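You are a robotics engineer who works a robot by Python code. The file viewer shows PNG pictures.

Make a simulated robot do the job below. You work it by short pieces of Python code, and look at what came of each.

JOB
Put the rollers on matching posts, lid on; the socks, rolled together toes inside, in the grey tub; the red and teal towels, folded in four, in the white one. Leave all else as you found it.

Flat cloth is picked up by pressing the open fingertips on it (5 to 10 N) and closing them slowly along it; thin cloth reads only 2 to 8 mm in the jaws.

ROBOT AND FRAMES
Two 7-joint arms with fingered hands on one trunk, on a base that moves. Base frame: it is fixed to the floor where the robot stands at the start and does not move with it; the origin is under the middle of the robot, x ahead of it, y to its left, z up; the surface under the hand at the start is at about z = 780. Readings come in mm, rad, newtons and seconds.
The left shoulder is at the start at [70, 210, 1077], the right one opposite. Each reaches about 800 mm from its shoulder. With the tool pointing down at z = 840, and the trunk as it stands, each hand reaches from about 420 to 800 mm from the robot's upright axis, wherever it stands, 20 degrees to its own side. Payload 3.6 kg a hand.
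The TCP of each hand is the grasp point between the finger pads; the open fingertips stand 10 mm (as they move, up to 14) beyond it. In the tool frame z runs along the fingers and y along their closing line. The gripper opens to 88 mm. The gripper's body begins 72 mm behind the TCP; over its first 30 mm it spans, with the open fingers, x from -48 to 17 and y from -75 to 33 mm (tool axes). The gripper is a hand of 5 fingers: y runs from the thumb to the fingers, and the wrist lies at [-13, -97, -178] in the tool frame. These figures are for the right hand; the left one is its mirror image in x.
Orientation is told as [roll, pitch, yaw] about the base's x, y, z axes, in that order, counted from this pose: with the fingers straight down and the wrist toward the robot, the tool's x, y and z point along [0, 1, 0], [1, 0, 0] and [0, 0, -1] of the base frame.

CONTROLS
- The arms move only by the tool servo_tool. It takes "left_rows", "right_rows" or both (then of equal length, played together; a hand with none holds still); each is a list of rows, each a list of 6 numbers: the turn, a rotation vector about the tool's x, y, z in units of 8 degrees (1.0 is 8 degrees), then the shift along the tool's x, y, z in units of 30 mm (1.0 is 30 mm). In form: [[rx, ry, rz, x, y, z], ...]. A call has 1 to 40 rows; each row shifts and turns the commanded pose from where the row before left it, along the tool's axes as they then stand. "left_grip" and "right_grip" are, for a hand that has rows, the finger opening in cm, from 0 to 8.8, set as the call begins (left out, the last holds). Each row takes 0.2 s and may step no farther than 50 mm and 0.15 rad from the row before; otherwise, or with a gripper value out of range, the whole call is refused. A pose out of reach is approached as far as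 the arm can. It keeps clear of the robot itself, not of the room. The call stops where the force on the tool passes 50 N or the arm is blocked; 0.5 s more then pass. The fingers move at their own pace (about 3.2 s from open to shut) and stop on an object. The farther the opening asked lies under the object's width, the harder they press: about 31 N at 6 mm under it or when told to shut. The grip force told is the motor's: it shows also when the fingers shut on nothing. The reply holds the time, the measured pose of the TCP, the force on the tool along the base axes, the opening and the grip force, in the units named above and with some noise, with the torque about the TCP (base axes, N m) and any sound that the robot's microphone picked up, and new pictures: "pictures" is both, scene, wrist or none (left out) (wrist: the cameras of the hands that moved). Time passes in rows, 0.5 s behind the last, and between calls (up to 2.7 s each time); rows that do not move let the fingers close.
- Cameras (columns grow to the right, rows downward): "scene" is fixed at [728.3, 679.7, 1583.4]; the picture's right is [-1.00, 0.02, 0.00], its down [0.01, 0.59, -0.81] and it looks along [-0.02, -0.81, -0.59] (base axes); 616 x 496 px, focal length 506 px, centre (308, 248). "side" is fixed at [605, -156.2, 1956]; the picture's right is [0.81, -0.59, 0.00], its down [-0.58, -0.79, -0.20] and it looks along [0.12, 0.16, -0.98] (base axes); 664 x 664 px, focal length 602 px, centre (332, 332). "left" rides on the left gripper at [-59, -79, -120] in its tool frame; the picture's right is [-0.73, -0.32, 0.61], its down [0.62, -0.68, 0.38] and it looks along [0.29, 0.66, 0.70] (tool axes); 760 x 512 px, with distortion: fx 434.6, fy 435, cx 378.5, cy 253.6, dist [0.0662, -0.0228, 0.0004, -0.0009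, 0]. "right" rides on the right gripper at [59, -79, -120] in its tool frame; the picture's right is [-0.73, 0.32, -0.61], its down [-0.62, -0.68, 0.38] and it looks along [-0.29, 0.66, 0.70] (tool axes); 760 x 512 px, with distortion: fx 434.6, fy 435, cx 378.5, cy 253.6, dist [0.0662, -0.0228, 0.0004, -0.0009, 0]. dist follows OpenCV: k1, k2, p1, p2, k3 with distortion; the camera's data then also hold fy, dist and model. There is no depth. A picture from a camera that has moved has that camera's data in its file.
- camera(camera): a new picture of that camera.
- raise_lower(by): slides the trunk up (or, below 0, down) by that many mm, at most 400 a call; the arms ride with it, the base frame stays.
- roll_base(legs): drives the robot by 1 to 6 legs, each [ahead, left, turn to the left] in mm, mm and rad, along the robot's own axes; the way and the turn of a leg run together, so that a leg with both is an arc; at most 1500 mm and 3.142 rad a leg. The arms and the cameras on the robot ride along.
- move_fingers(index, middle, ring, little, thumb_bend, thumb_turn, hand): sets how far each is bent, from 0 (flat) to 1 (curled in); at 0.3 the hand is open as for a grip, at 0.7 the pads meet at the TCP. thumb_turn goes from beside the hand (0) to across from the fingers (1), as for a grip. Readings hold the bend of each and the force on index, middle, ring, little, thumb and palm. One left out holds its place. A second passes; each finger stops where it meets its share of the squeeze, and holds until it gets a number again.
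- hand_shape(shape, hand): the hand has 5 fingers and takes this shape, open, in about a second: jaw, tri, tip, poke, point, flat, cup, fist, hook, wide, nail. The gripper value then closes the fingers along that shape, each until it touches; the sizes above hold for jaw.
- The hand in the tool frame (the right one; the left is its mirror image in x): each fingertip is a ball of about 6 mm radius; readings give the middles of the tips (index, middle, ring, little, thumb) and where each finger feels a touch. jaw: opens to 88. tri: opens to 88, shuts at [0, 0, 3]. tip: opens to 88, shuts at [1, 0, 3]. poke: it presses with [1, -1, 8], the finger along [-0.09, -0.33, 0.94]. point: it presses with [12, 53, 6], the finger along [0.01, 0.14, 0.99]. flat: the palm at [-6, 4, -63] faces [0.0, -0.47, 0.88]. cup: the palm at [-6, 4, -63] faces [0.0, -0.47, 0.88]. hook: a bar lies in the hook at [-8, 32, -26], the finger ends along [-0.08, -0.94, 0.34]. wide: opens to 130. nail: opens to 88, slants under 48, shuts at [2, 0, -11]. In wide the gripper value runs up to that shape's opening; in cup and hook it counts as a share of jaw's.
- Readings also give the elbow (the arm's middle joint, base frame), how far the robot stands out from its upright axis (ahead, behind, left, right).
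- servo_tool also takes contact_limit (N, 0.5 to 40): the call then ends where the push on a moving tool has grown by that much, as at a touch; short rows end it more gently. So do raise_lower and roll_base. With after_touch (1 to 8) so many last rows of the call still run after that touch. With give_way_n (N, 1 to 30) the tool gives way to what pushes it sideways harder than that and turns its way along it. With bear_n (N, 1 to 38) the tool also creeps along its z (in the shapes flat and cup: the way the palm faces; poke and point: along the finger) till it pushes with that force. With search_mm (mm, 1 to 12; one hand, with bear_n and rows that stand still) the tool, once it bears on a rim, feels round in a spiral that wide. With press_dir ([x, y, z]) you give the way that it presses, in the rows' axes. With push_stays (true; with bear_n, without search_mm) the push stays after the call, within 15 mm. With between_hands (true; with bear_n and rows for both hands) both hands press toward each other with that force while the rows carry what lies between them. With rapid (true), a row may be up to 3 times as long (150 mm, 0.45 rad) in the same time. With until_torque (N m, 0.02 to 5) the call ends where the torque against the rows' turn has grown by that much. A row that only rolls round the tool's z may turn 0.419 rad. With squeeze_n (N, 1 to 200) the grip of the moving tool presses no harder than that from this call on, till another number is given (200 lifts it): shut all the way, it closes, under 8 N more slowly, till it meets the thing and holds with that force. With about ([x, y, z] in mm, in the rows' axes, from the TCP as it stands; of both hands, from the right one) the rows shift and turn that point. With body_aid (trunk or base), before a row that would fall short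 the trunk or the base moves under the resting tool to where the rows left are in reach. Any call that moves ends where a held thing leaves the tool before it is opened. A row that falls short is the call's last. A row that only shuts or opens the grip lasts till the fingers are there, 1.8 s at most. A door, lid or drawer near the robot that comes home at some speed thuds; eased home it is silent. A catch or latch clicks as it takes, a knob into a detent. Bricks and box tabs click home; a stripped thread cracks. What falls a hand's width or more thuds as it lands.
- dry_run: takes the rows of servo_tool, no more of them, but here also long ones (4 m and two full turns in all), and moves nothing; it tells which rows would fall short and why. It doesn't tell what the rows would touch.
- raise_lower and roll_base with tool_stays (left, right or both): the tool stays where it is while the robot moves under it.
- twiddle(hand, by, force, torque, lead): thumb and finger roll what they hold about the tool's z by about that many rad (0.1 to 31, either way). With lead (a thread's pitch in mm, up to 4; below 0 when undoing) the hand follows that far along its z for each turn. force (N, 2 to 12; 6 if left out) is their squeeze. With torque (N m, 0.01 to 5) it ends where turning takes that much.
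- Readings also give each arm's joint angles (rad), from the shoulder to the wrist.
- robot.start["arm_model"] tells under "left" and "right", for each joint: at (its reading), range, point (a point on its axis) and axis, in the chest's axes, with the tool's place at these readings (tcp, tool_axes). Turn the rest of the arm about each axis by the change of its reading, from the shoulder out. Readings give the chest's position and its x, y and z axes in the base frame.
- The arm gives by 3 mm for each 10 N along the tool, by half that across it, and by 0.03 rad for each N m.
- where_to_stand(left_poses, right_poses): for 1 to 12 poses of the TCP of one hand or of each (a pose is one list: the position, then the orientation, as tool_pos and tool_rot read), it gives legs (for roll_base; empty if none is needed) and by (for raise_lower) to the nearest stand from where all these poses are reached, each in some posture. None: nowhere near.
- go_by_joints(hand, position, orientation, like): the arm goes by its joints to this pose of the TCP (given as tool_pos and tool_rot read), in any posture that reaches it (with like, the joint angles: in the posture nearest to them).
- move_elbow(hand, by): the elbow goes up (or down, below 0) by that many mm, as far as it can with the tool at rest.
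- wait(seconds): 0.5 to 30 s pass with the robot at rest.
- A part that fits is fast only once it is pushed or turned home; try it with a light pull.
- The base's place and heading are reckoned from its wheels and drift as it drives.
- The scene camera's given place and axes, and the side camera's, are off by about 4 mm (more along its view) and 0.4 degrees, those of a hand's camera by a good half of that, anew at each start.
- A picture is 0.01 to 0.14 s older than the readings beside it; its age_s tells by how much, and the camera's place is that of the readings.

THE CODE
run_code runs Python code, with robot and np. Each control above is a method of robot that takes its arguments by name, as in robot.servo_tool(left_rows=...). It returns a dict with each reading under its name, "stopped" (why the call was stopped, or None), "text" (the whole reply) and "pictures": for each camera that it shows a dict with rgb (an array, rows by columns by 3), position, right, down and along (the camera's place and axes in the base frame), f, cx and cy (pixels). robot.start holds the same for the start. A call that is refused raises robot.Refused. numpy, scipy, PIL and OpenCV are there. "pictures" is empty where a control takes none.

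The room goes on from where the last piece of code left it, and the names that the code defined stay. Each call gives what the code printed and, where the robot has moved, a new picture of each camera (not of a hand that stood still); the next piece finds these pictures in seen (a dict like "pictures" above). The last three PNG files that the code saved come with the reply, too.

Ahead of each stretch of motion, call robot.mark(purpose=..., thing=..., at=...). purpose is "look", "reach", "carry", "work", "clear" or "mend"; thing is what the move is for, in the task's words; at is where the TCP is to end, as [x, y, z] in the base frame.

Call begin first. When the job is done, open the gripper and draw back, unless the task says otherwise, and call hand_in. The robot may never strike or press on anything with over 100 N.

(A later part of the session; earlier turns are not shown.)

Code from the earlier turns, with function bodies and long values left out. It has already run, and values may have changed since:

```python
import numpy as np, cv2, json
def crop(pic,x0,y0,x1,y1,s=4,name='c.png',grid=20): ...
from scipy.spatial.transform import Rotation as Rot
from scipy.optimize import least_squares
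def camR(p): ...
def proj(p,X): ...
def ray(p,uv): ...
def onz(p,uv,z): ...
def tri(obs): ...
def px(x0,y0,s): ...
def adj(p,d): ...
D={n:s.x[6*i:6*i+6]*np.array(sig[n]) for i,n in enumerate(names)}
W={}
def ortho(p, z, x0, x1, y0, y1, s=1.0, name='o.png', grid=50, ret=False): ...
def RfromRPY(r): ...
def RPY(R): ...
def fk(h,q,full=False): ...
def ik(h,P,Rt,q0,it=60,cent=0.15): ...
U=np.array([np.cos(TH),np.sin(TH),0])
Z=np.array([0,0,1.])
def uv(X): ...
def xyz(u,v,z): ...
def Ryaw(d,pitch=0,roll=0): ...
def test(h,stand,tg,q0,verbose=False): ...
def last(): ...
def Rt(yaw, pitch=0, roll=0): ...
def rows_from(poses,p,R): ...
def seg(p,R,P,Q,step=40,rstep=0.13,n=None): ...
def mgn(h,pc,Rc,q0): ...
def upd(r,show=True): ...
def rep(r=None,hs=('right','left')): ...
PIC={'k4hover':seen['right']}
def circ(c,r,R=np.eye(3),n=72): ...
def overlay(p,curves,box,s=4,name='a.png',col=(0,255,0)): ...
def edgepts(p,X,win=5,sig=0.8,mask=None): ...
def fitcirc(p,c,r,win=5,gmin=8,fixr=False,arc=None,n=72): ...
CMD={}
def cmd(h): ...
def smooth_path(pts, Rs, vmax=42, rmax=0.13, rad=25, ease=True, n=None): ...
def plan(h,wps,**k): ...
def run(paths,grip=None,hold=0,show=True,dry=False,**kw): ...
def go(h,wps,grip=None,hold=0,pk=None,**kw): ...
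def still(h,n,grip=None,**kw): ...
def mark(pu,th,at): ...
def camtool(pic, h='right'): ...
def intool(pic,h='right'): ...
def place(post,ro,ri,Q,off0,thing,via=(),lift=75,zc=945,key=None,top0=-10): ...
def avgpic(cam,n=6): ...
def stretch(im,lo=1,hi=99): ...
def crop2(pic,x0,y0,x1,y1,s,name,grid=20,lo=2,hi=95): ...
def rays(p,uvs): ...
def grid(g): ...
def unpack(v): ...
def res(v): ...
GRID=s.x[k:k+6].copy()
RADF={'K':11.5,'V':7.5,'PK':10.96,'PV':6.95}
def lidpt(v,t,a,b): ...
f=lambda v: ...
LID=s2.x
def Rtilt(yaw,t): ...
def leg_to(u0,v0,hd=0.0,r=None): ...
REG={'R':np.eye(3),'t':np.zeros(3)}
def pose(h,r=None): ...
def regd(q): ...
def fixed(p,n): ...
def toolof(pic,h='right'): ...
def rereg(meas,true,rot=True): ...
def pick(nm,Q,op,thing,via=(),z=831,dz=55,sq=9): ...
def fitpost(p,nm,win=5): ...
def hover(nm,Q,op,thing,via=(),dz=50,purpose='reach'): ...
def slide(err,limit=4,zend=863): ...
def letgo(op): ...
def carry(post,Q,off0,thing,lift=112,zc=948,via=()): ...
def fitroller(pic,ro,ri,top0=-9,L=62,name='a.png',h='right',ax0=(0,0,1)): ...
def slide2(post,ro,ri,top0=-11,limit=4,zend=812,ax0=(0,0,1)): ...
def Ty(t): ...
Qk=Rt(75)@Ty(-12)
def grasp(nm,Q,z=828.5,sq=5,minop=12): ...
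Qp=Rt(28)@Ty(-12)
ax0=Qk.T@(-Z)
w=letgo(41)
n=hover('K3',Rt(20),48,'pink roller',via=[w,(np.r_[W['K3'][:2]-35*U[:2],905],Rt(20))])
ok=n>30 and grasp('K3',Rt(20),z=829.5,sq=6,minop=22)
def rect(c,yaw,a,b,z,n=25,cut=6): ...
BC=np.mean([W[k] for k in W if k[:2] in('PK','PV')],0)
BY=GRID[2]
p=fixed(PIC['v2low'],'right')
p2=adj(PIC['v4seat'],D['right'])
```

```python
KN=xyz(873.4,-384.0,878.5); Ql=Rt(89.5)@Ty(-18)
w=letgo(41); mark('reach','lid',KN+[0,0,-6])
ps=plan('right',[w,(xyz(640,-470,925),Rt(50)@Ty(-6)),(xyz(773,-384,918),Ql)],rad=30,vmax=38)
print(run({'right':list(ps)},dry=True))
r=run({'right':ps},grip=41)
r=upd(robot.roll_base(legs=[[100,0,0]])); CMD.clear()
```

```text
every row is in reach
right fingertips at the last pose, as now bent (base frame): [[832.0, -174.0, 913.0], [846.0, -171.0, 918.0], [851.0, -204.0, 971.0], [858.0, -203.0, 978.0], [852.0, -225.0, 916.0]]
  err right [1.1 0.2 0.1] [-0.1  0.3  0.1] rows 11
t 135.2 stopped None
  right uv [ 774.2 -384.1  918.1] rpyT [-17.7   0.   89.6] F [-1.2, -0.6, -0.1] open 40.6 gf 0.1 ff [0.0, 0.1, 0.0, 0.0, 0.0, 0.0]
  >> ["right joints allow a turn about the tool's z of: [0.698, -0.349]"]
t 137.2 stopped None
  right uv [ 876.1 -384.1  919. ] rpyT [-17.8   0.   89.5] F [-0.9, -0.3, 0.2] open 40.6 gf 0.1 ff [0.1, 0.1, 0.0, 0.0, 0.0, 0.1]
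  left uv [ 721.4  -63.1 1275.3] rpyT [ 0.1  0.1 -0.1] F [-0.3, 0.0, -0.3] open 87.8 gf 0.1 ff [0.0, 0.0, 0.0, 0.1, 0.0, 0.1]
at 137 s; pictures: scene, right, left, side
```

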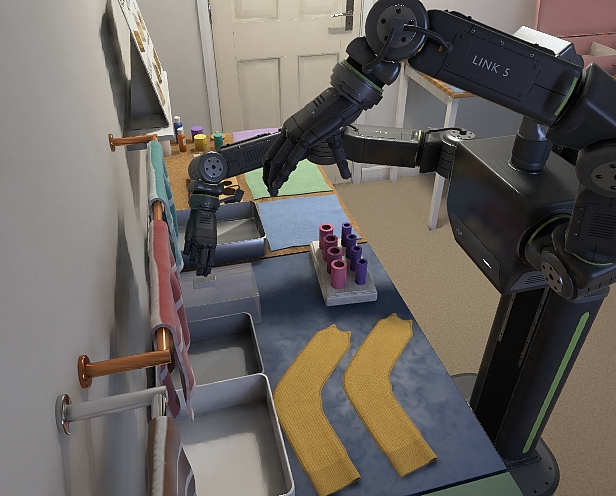

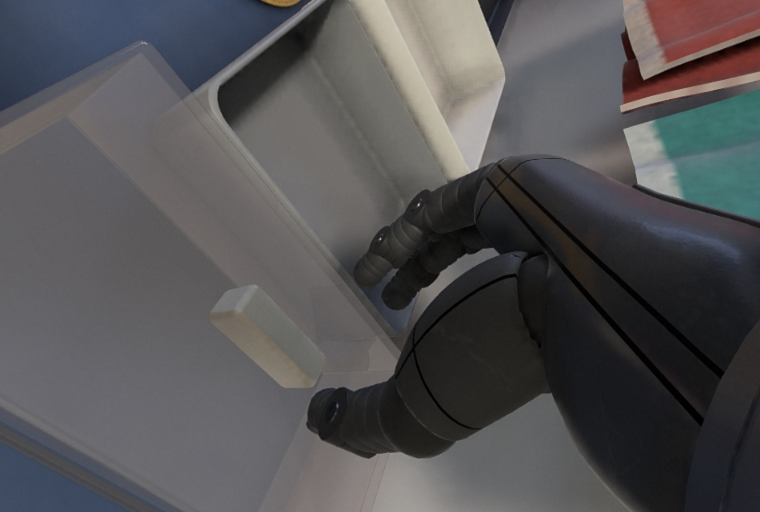

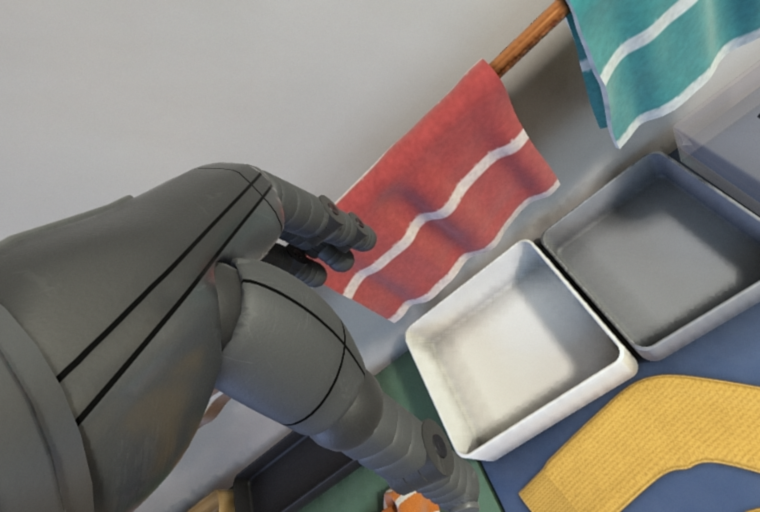

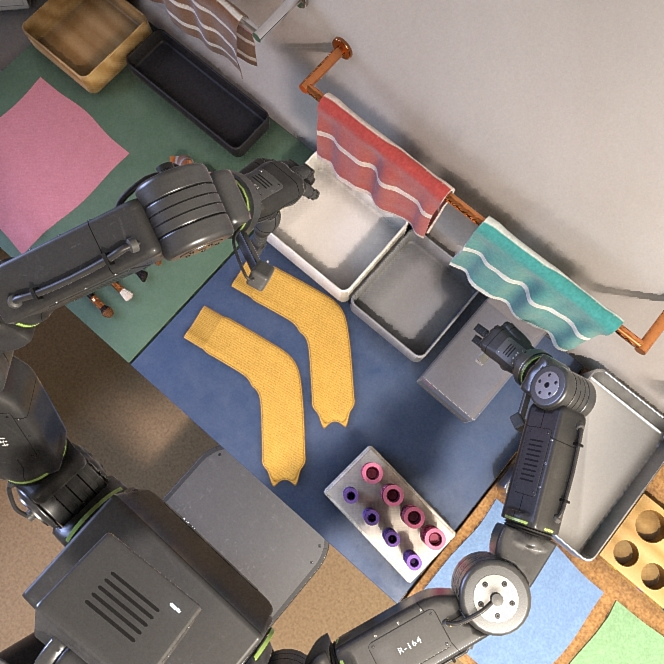

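```python
PIC['lidhover']=avgpic('right',4); PIC['nearL']=seen['left']; REGS={'nearL':(REG['R'].copy(),REG['t'].copy())}
p=fixed(PIC['lidhover'],'right')
def boxedges(c,yaw,a,b,z0,z1):
    e1=np.array([np.cos(yaw),np.sin(yaw),0]); e2=np.array([-e1[1],e1[0],0]); E=rect(c,yaw,a,b,z0,cut=0)+rect(c,yaw,a,b,z1,cut=0)
    for s1 in (1,-1):
        for s2_ in (1,-1): E.append(np.array([np.r_[c[:2],z]+s1*a/2*e1+s2_*b/2*e2 for z in np.linspace(z0,z1,25)]))
    return E
pp=dict(p); pp['rgb']=stretch(p['rgb'],5,80)
overlay(pp,boxedges(LID[:2],LID[2],LID[3],LID[4],778,860)+boxedges(KN,LID[2],50,16,860,878.5),(0,0,440,512),2,'a.png')
crop(pp,190,265,340,405,7,'b.png',10)
```

```text
at 137 s; pictures: a.png, b.png
```

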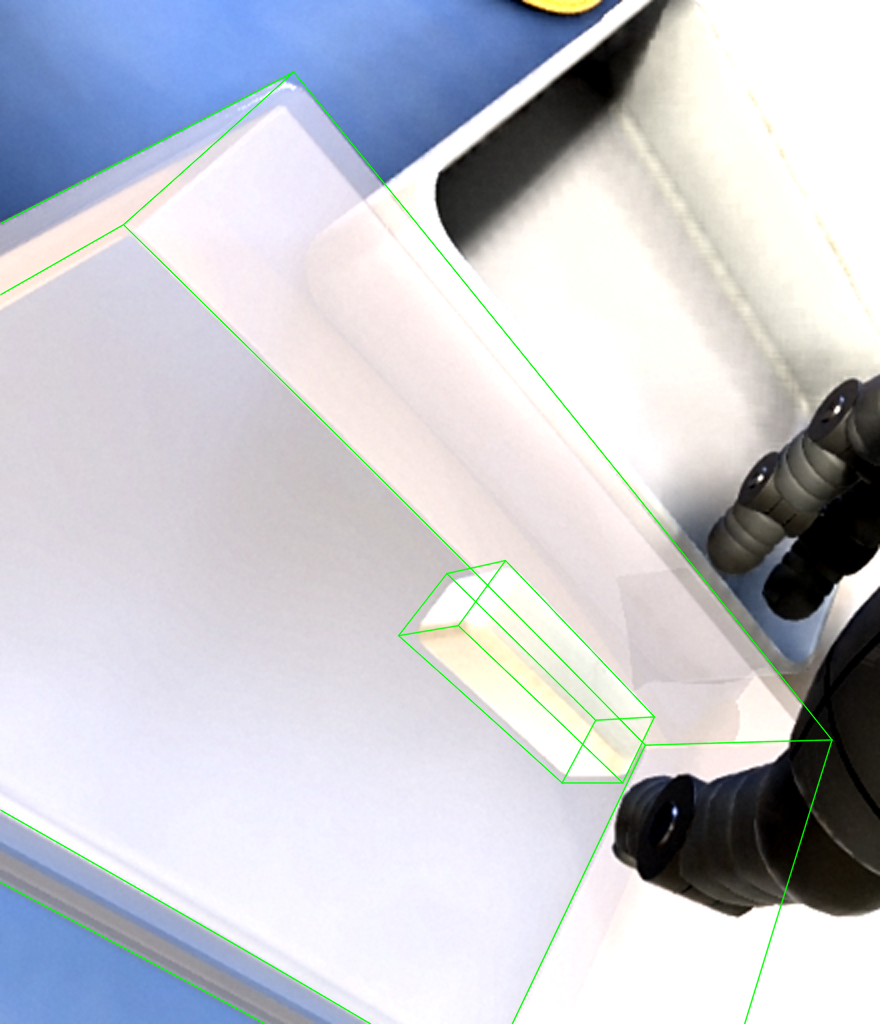

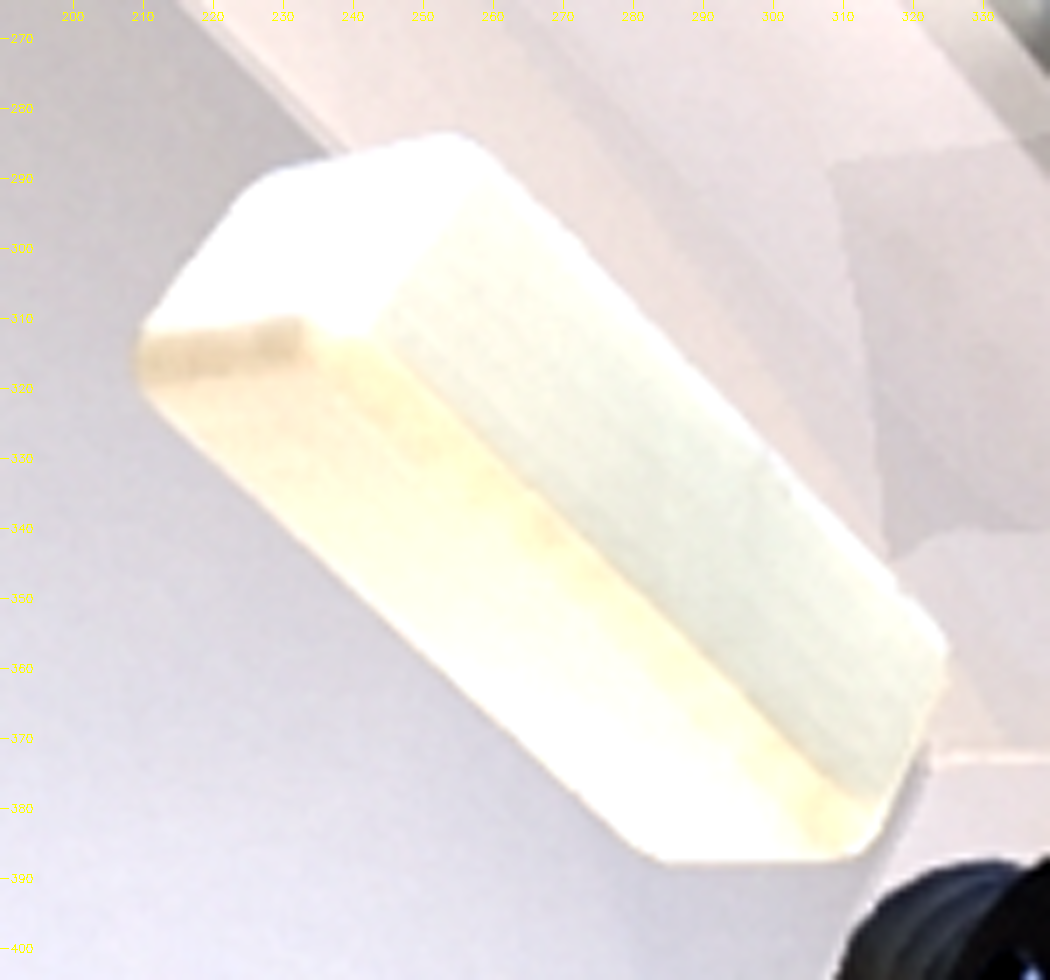

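```python
G=xyz(874.4,-383.9,873.5)-np.r_[(Ql@np.array([0,-0.7,3]))[:2],0]
go('right',[(G+[0,0,10],Ql)],grip=34,pk=dict(vmax=22),show=False)
go('right',[(G,Ql)],pk=dict(vmax=5,ease=False),contact_limit=4)
r=still('right',1,grip=0,squeeze_n=7.5,show=False); rep(r,['right']); print(r['right_fingertips'])
r=still('right',2,grip=0,squeeze_n=20,show=False); rep(r,['right']); print(r['right_fingertips'])
```

```text
err right [ 0.3  0.  -0. ] [-0.   0.2  0.1] rows 3
t 140.1 stopped None
  right uv [ 873.8 -383.3  873.5] rpyT [-17.8   0.   89.6] F [-0.7, -0.4, 0.5] open 33.7 gf 0.1 ff [0.0, 0.0, 0.0, 0.1, 0.0, 0.0]
  >> ["right joints allow a turn about the tool's z of: [0.698, -0.349]"]
t 142.2 stopped None
  right uv [ 873.6 -384.1  873.3] rpyT [-17.8   0.   89.5] F [-0.9, -0.3, 1.6] open 10.9 gf 7.5 ff [4.7, 2.7, 0.0, 0.0, 7.4, 0.0]
[[7.4, 11.0, 2.5], [-7.3, 10.6, 3.1], [-20.7, -6.3, -50.8], [-30.7, -5.6, -56.0], [0.0, -12.6, 3.4]]
t 143.0 stopped None
  right uv [ 873.6 -383.8  873.3] rpyT [-17.8   0.   89.5] F [-1.1, -0.2, 1.8] open 8.9 gf 19.7 ff [10.8, 8.3, 0.0, 0.0, 19.1, 0.1]
[[8.4, 10.2, 3.1], [-4.9, 9.9, 2.8], [-21.5, -4.8, -53.5], [-31.2, -4.1, -59.0], [0.0, -12.6, 3.4]]
at 143 s; pictures: scene, right, side
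```

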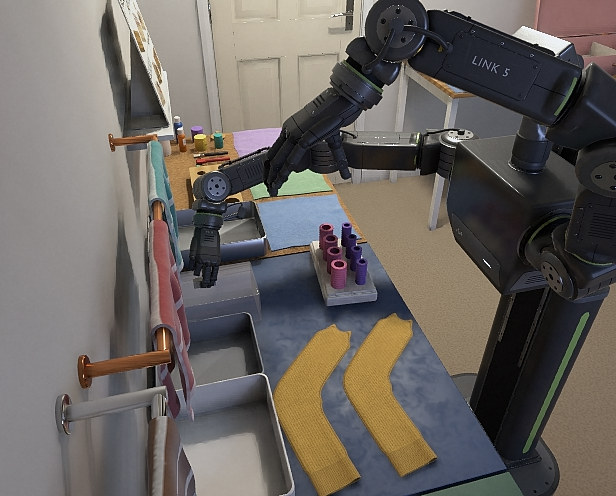

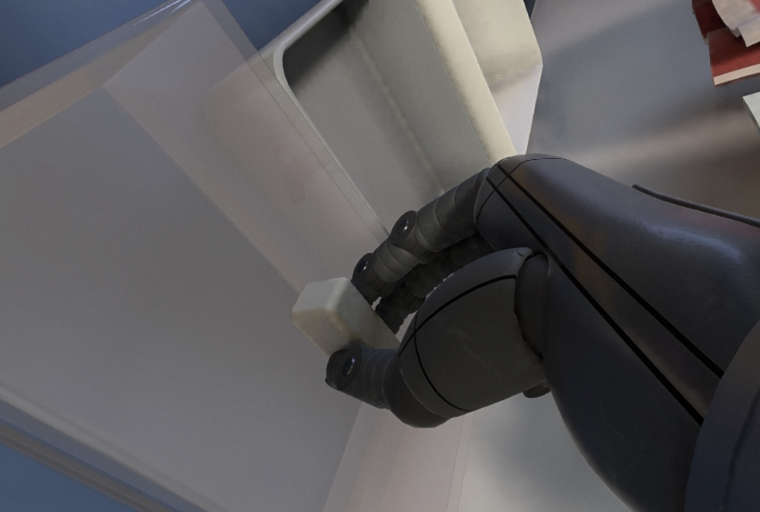

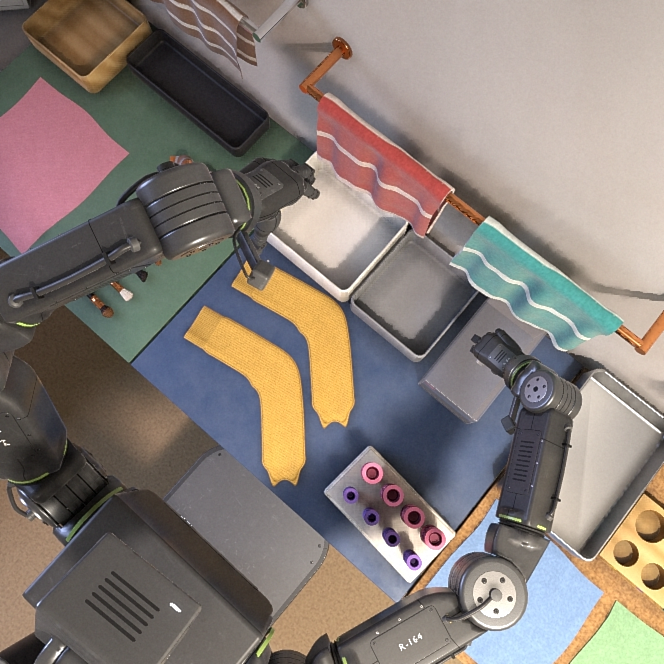

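```python
PIC['lidgrip']=avgpic('right',4); LG=pose('right'); CMD['right']=None
Qb=Rot.from_euler('z',BY-np.pi/2-LID[2]+np.radians(0)).as_matrix()@Ql
mark('carry','lid',np.r_[BC[:2],903])
a=LG[0]
Qm=Rot.from_euler('z',-20,degrees=True).as_matrix()@Ql
ps=plan('right',[(a+[0,0,25],Ql),(xyz(790,-392,950),Ql),(xyz(750,-430,1000),Qm),(xyz(688,-570,1004),Qb)],rad=30,vmax=30,rmax=0.11)
print(run({'right':list(ps)},dry=True))
r=run({'right':ps})
```

```text
every row is in reach
right fingertips at the last pose, as now bent (base frame): [[812.0, -391.0, 998.0], [814.0, -404.0, 1002.0], [798.0, -403.0, 1061.0], [800.0, -410.0, 1069.0], [790.0, -401.0, 1000.0]]
  err right [-0.7 -1.  -0.7] [0.2 0.  0. ] rows 21
t 147.9 stopped None
  right uv [ 687.  -570.8 1003.3] rpyT [-17.8   0.   -5. ] F [-0.9, 0.6, -1.7] open 8.9 gf 20.1 ff [11.3, 7.6, 0.0, 0.1, 18.9, 0.1]
  >> ["right joints allow a turn about the tool's z of: [0.349, -1.571]"]
at 148 s; pictures: scene, right, side
```

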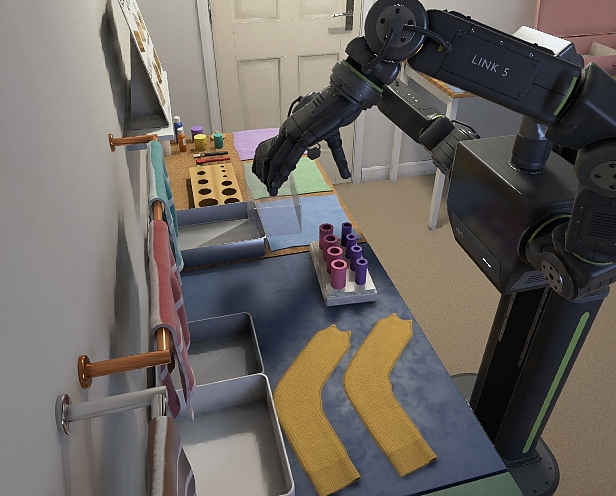

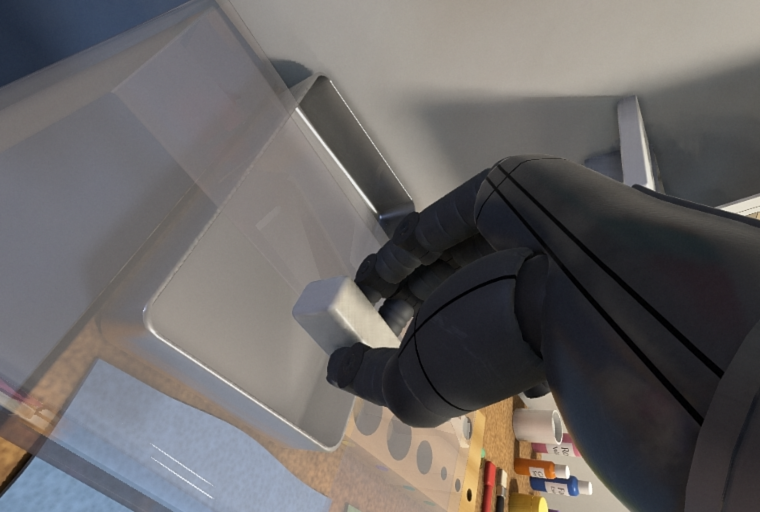

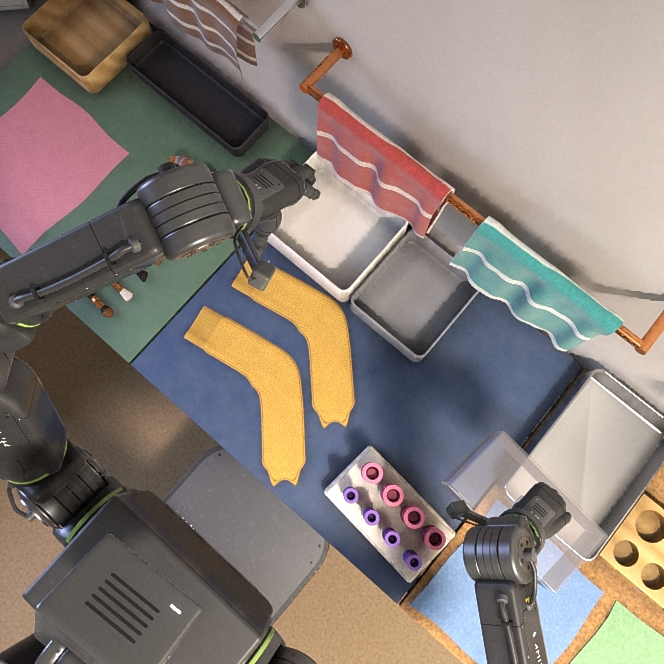

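```python
PIC['lidair']=avgpic('right',6); LA=pose('right'); SDa=avgpic('side',4)
cur=pose('right')[0]; d=uv(np.r_[BC[:2],0])-uv(cur)
print(d)
r=upd(robot.roll_base(legs=[[float(d[0]),float(d[1]),0]])); CMD.clear(); print(r['robot x, y, heading'],uv(REG['R']@np.r_[r['robot x, y, heading'][:2],0]+REG['t']))
```

```text
[ -149.25   135.31 -1003.3 ]
t 150.4 stopped None
  right uv [ 542.9 -433.7 1003.4] rpyT [-17.8   0.   -5. ] F [-0.7, 0.2, -1.3] open 9.9 gf 19.9 ff [14.9, 8.7, 0.1, 0.0, 19.4, 0.0]
  left uv [ 578.    73.6 1275.1] rpyT [ 0.1  0.1 -0.1] F [-0.2, -0.1, -0.5] open 87.8 gf 0.1 ff [0.1, 0.1, 0.0, 0.0, 0.0, 0.0]
[73.5, -79.4, 0.234] [ 50.43 -92.64   0.  ]
at 150 s; pictures: scene, right, left, side
```

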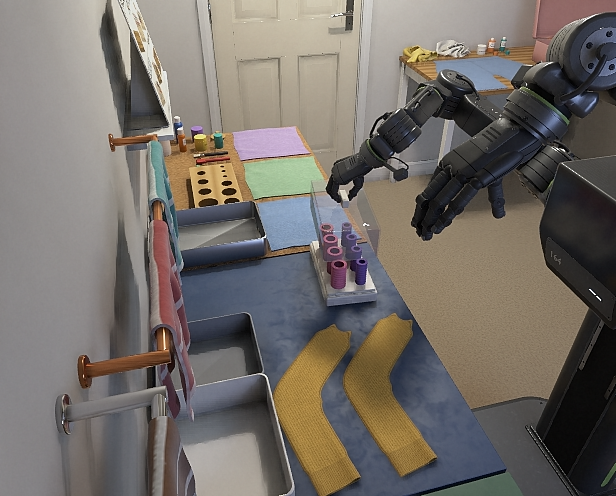

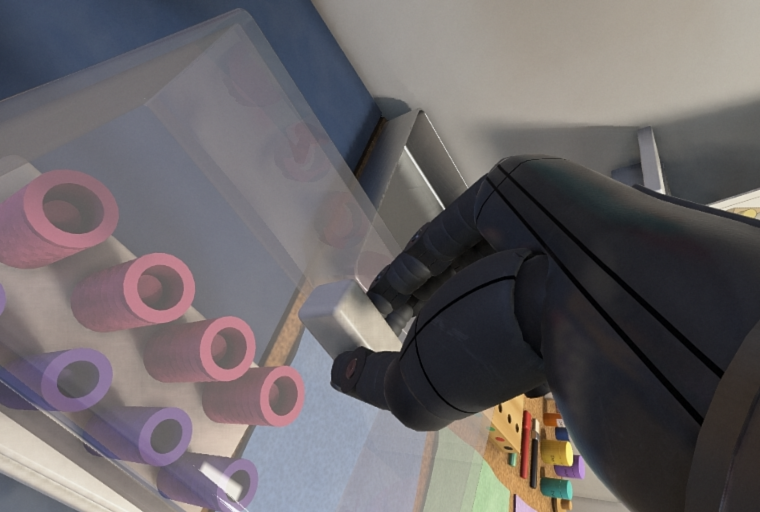

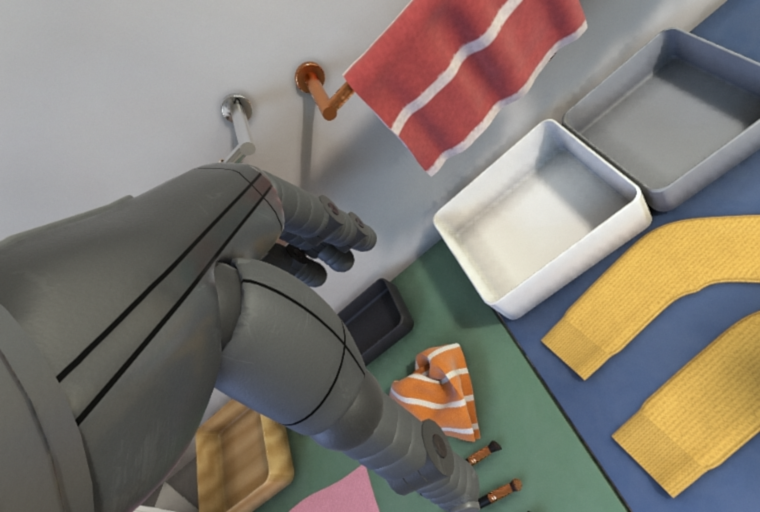

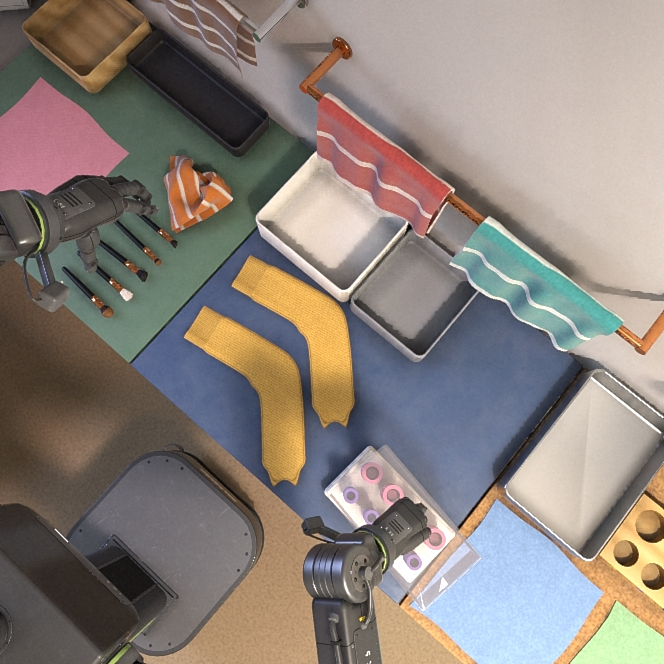

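```python
print(last()['right_fingertips'],last()['right_finger forces'],last()['right_bend'])
PIC['lidover']=avgpic('right',6); SDb=avgpic('side',4); SCb=avgpic('scene',4); PIC['s3L']=seen['left']
p=fixed(PIC['lidover'],'right')
m=[];t_=[]
for nm,g in (('PK1',(72,208)),('PK2',(161,287)),('PK3',(228,348)),('PK4',(283,396)),('PV2',(78,378)),('PV3',(167,435))):
    c,rr,n=fitcirc(p,onz(p,g,876.3),RADF[nm[1]],win=5,gmin=4); print(nm,c-W[nm],rr,n); m.append(c); t_.append(W[nm])
rereg(m,t_); rep()
pp=dict(p); pp['rgb']=stretch(p['rgb'],3,90)
crop(pp,0,0,460,512,2,'a.png',20)
crop2(SDb,310,430,500,625,5,'b.png',10,2,99)
crop2(SCb,290,160,400,310,7,'c.png',10,2,99)
```

```text
[[0.4, 9.9, 3.2], [-8.3, 9.8, 2.0], [-21.0, -2.8, -56.2], [-31.2, -4.1, -59.0], [-1.0, -12.6, 2.4]] [14.9, 8.7, 0.1, 0.0, 19.4, 0.0] [0.66, 0.67, 1.0, 1.0, 0.64, 1.0]
PK1 [ 1.07  2.68 18.92] 11.720219530573686 72
PK2 [ 0.23  1.42 18.92] 11.728723564390567 72
PK3 [ 0.12  0.9  18.92] 11.698699841445624 72
PK4 [ 0.65  1.71 18.92] 11.70035567033175 72
PV2 [ 0.04  0.95 18.92] 7.722034859504389 72
PV3 [ 0.55  2.19 18.92] 7.725828057511107 72
rereg deg 0.08 shift [-0.45 -1.64] res [[0.52, 1.05], [-0.25, -0.21], [-0.29, -0.71], [0.3, 0.11], [-0.43, -0.74], [0.15, 0.51]]
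t 150.4 stopped None
  right uv [ 542.1 -435.2 1003.4] rpyT [-17.8   0.   -5. ] F [-0.7, 0.2, -1.3] open 9.9 gf 19.9 ff [14.9, 8.7, 0.1, 0.0, 19.4, 0.0]
  left uv [ 576.5   72.1 1275.1] rpyT [ 0.1  0.1 -0. ] F [-0.2, -0.1, -0.5] open 87.8 gf 0.1 ff [0.1, 0.1, 0.0, 0.0, 0.0, 0.0]
at 150 s; pictures: a.png, b.png, c.png
```

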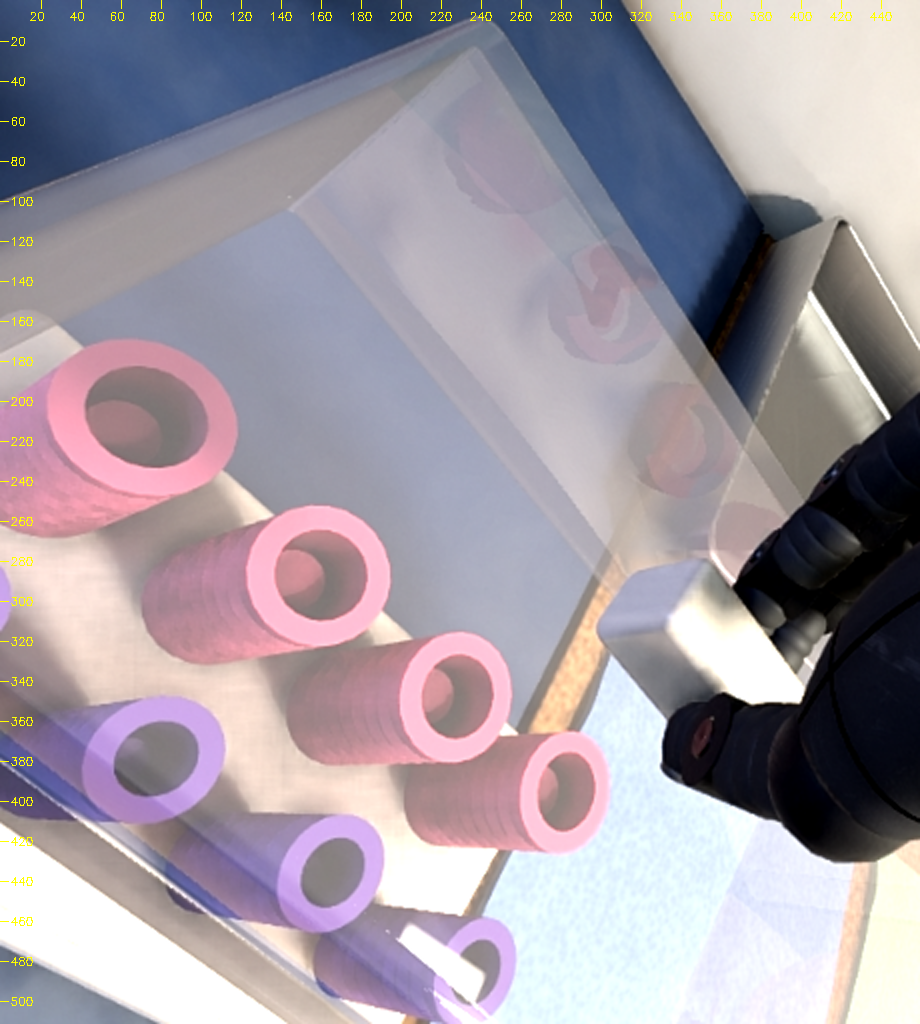

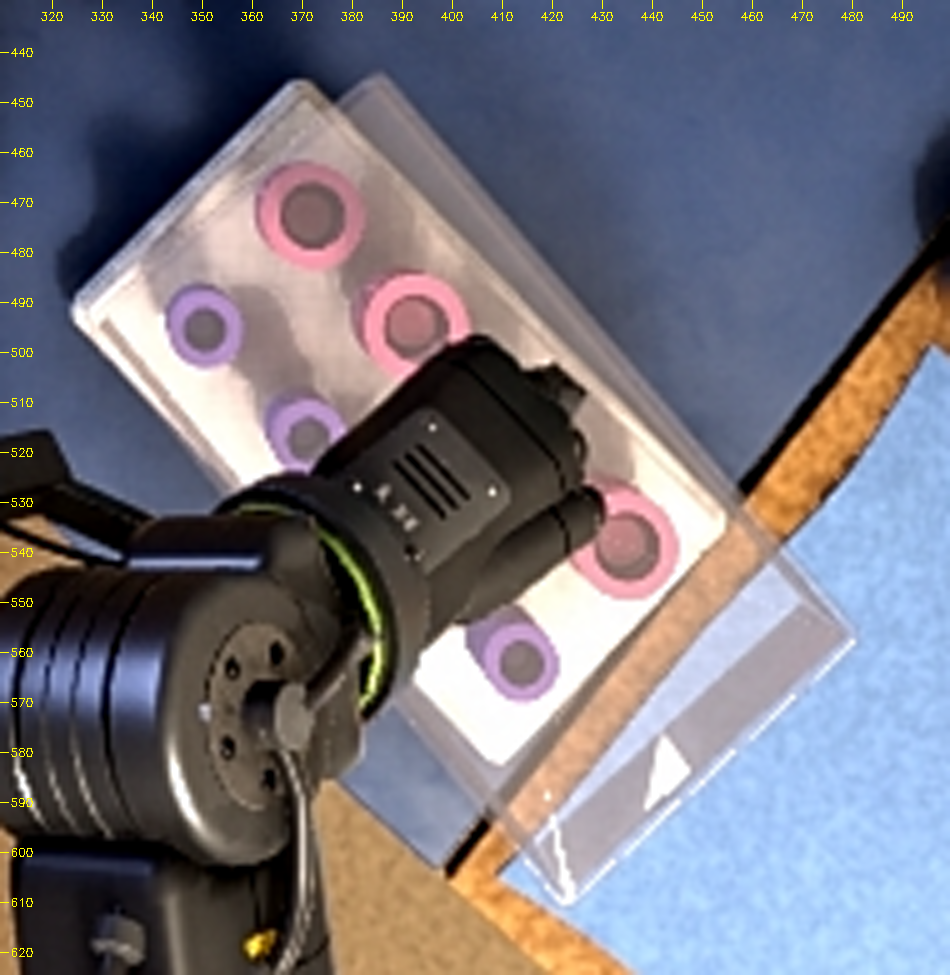

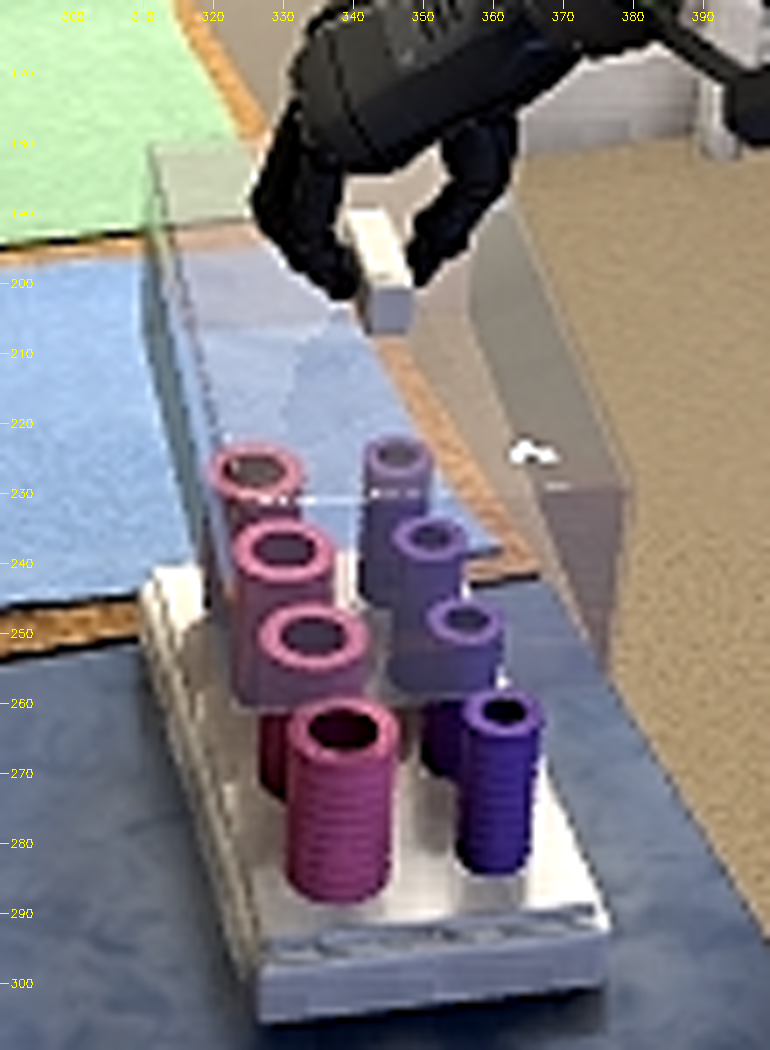

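```python
LD=np.array([121.5,221.5,81.5])  # across, along, height
def lidP(v,a,b,t,dims=None):
    dims=LD if dims is None else dims
    R=Rot.from_euler('xyz',v[3:6]).as_matrix(); return v[:3]+R@np.array([a*dims[0]/2,b*dims[1]/2,t*dims[2]])
def lidedge(v,A,B,n=30,rng=(0.05,0.95),dims=None):
    a=lidP(v,*A,dims); b=lidP(v,*B,dims); return a+np.outer(np.linspace(*rng,n),b-a)
def lidall(v):
    E=[]
    for t in (0,1):
        for s_ in (1,-1): E+=[lidedge(v,(s_,-1,t),(s_,1,t),rng=(0,1)),lidedge(v,(-1,s_,t),(1,s_,t),rng=(0,1))]
    for a in (1,-1):
        for b in (1,-1): E.append(lidedge(v,(a,b,0),(a,b,1),rng=(0,1)))
    return E
Rh=fixed(PIC['lidover'],'right'); Sd=fixed(SDb,'side'); Sc=fixed(SCb,'scene')
cb=px(310,430,5); cc=px(290,160,7); ca=px(0,0,2)
ob=[((1,1,1),Sd,cb(380,68)),((1,-1,1),Sd,cb(859,640)),((-1,-1,1),Sd,cb(567,910)),((1,-1,1),Sc,cc(147,145)),((-1,1,1),Sc,cc(632,483)),((-1,1,0),Sc,cc(606,688)),((1,1,0),Sc,cc(233,708)),((1,1,1),Rh,ca(487,10)),((1,1,0),Rh,ca(288,198))]
s_=least_squares(lambda v:np.concatenate([proj(p_,lidP(v,*A))[0]-np.array(u_) for A,p_,u_ in ob]),np.r_[BC[:2],910,0,0,BY],loss='soft_l1'); LV=s_.x; print(LV[:3],np.degrees(LV[3:]),s_.fun.round(1))
def edgefit(v,specs,wins=(3,2,1.5),freedims=False):
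    x=np.r_[v,LD]
    for win in wins:
        E=[edgepts(p_,lidedge(x[:6],A,B,rng=rg,dims=x[6:]),win*(2 if 'dist' in p_ else 1),sig=0.6) for p_,A,B,rg in specs]
        def f(x):
            out=[]
            for (p_,A,B,rg),(e,g) in zip(specs,E):
                qq=proj(p_,lidedge(x[:6],A,B,rng=rg,dims=x[6:])); t=np.gradient(qq,axis=0); t/=np.linalg.norm(t,axis=1)[:,None]
                out.append((((e-qq)*np.c_[t[:,1],-t[:,0]]).sum(1))[g>2]/(1.0 if 'dist' in p_ else 0.5))
            return out
        s=least_squares(lambda x:np.r_[np.concatenate(f(x)),(x[6:]-LD)/(0.3 if freedims else 0.001)],x,loss='cauchy',f_scale=1,x_scale='jac'); x=s.x
    print([(len(o),round(float(np.median(o)),2)) if len(o) else None for o in f(x)])
    return x
specs=[(Rh,(1,1,1),(1,-1,1),(0.03,0.3)),(Rh,(1,1,1),(-1,1,1),(0.04,0.6)),(Rh,(-1,1,1),(-1,-1,1),(0.3,0.48)),(Rh,(1,1,0),(-1,1,0),(0.05,0.5)),
(Sd,(1,1,1),(1,-1,1),(0.03,0.7)),(Sd,(1,-1,1),(-1,-1,1),(0.05,0.95)),(Sd,(-1,1,1),(-1,-1,1),(0.65,0.97)),(Sd,(1,1,1),(-1,1,1),(0.03,0.13)),
(Sc,(-1,1,1),(-1,-1,1),(0.03,0.75)),(Sc,(-1,1,0),(-1,1,1),(0.2,0.95)),(Sc,(1,-1,0),(1,-1,1),(0.1,0.95)),(Sc,(1,-1,1),(-1,-1,1),(0.03,0.25))]
x=edgefit(LV,specs,freedims=True); print(x[:3],np.degrees(x[3:6]),x[6:]); LV=x[:6]
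overlay(pp|{k:Rh[k] for k in('position','right','down','along')},lidall(LV),(0,0,460,512),2,'a.png'); overlay(Sd,lidall(LV),(310,430,500,625),5,'b.png'); overlay(Sc,lidall(LV),(290,160,400,310),7,'c.png');
```

```text
[ 630.88 -307.52  908.91] [-2.59 -1.98  4.77] [-0.9  0.6  1.3 -0.7 -0.1  0.8  0.8 -3.6 -0.2  1.  -1.1  1.1 -2.1  0.4  0.8 -0.1 -1.5  0.1]
[(30, 0.11), (30, -0.01), (26, -0.0), (27, -0.06), (30, -0.17), (27, -0.06), (26, -0.07), (29, 0.16), (18, 0.79), (20, -0.6), (21, 0.85), (24, -0.41)]
[ 633.35 -305.11  867.58] [-1.33 -2.4   4.17] [122.21 221.1  118.97]
at 150 s; pictures: a.png, b.png, c.png
```

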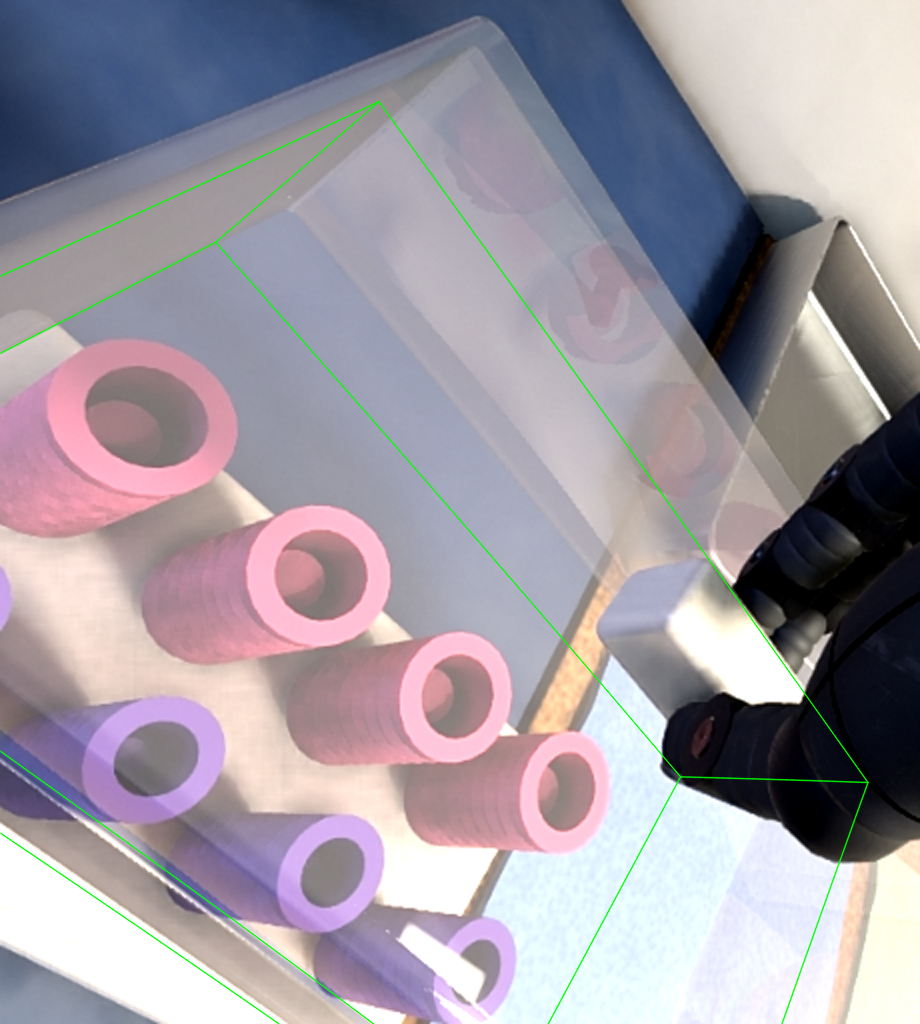

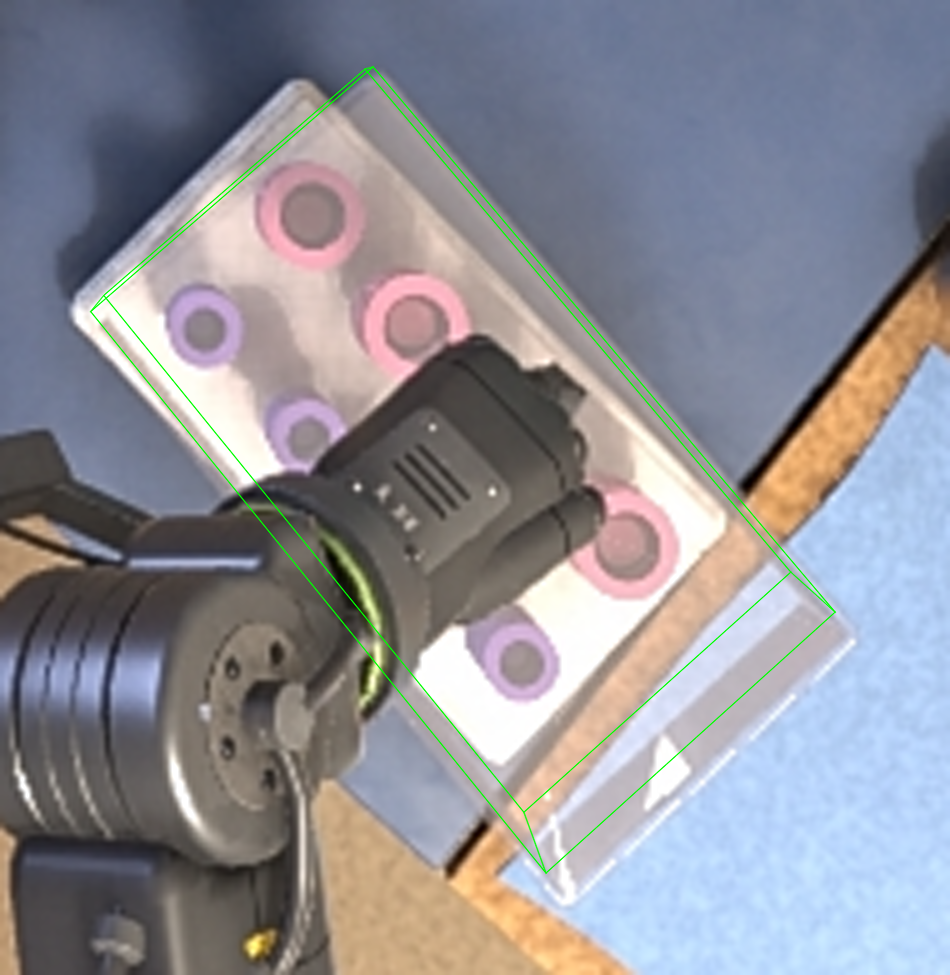

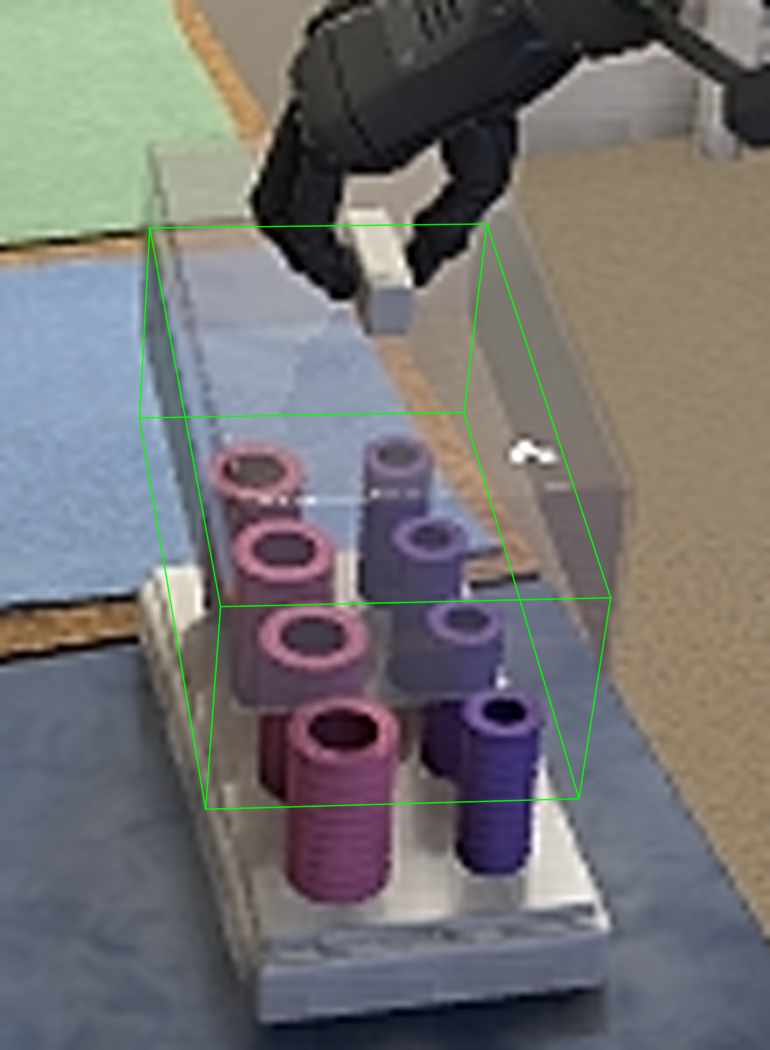

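```python
def edgefit(v,specs,wins=(3,2,1.5)):
    x=np.array(v)
    for win in wins:
        E=[edgepts(p_,lidedge(x,A,B,rng=rg),win*(2 if 'dist' in p_ else 1),sig=0.6) for p_,A,B,rg in specs]
        def f(x):
            out=[]
            for (p_,A,B,rg),(e,g) in zip(specs,E):
                qq=proj(p_,lidedge(x,A,B,rng=rg)); t=np.gradient(qq,axis=0); t/=np.linalg.norm(t,axis=1)[:,None]
                out.append((((e-qq)*np.c_[t[:,1],-t[:,0]]).sum(1))[g>2]/(1.0 if 'dist' in p_ else 0.5))
            return out
        s=least_squares(lambda x:np.concatenate(f(x)),x,loss='cauchy',f_scale=1,x_scale='jac'); x=s.x
    print([(len(o),round(float(np.median(o)),2)) if len(o) else None for o in f(x)])
    return x
specs=specs[:3]+specs[4:]
LV=edgefit(s_.x,specs); print(LV[:3],np.degrees(LV[3:]))
overlay(pp|{k:Rh[k] for k in('position','right','down','along')},lidall(LV),(0,0,460,512),2,'a.png'); overlay(Sd,lidall(LV),(310,430,500,625),5,'b.png'); overlay(Sc,lidall(LV),(290,160,400,310),7,'c.png');
```

```text
[(30, 0.07), (29, -0.01), (28, -0.07), (30, 0.39), (27, -0.3), (24, -0.33), (29, 0.2), (23, 0.29), (17, -1.07), (18, 0.67), (10, 0.05)]
[ 633.06 -304.76  904.78] [-1.64 -3.4   4.11]
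at 150 s; pictures: a.png, b.png, c.png
```

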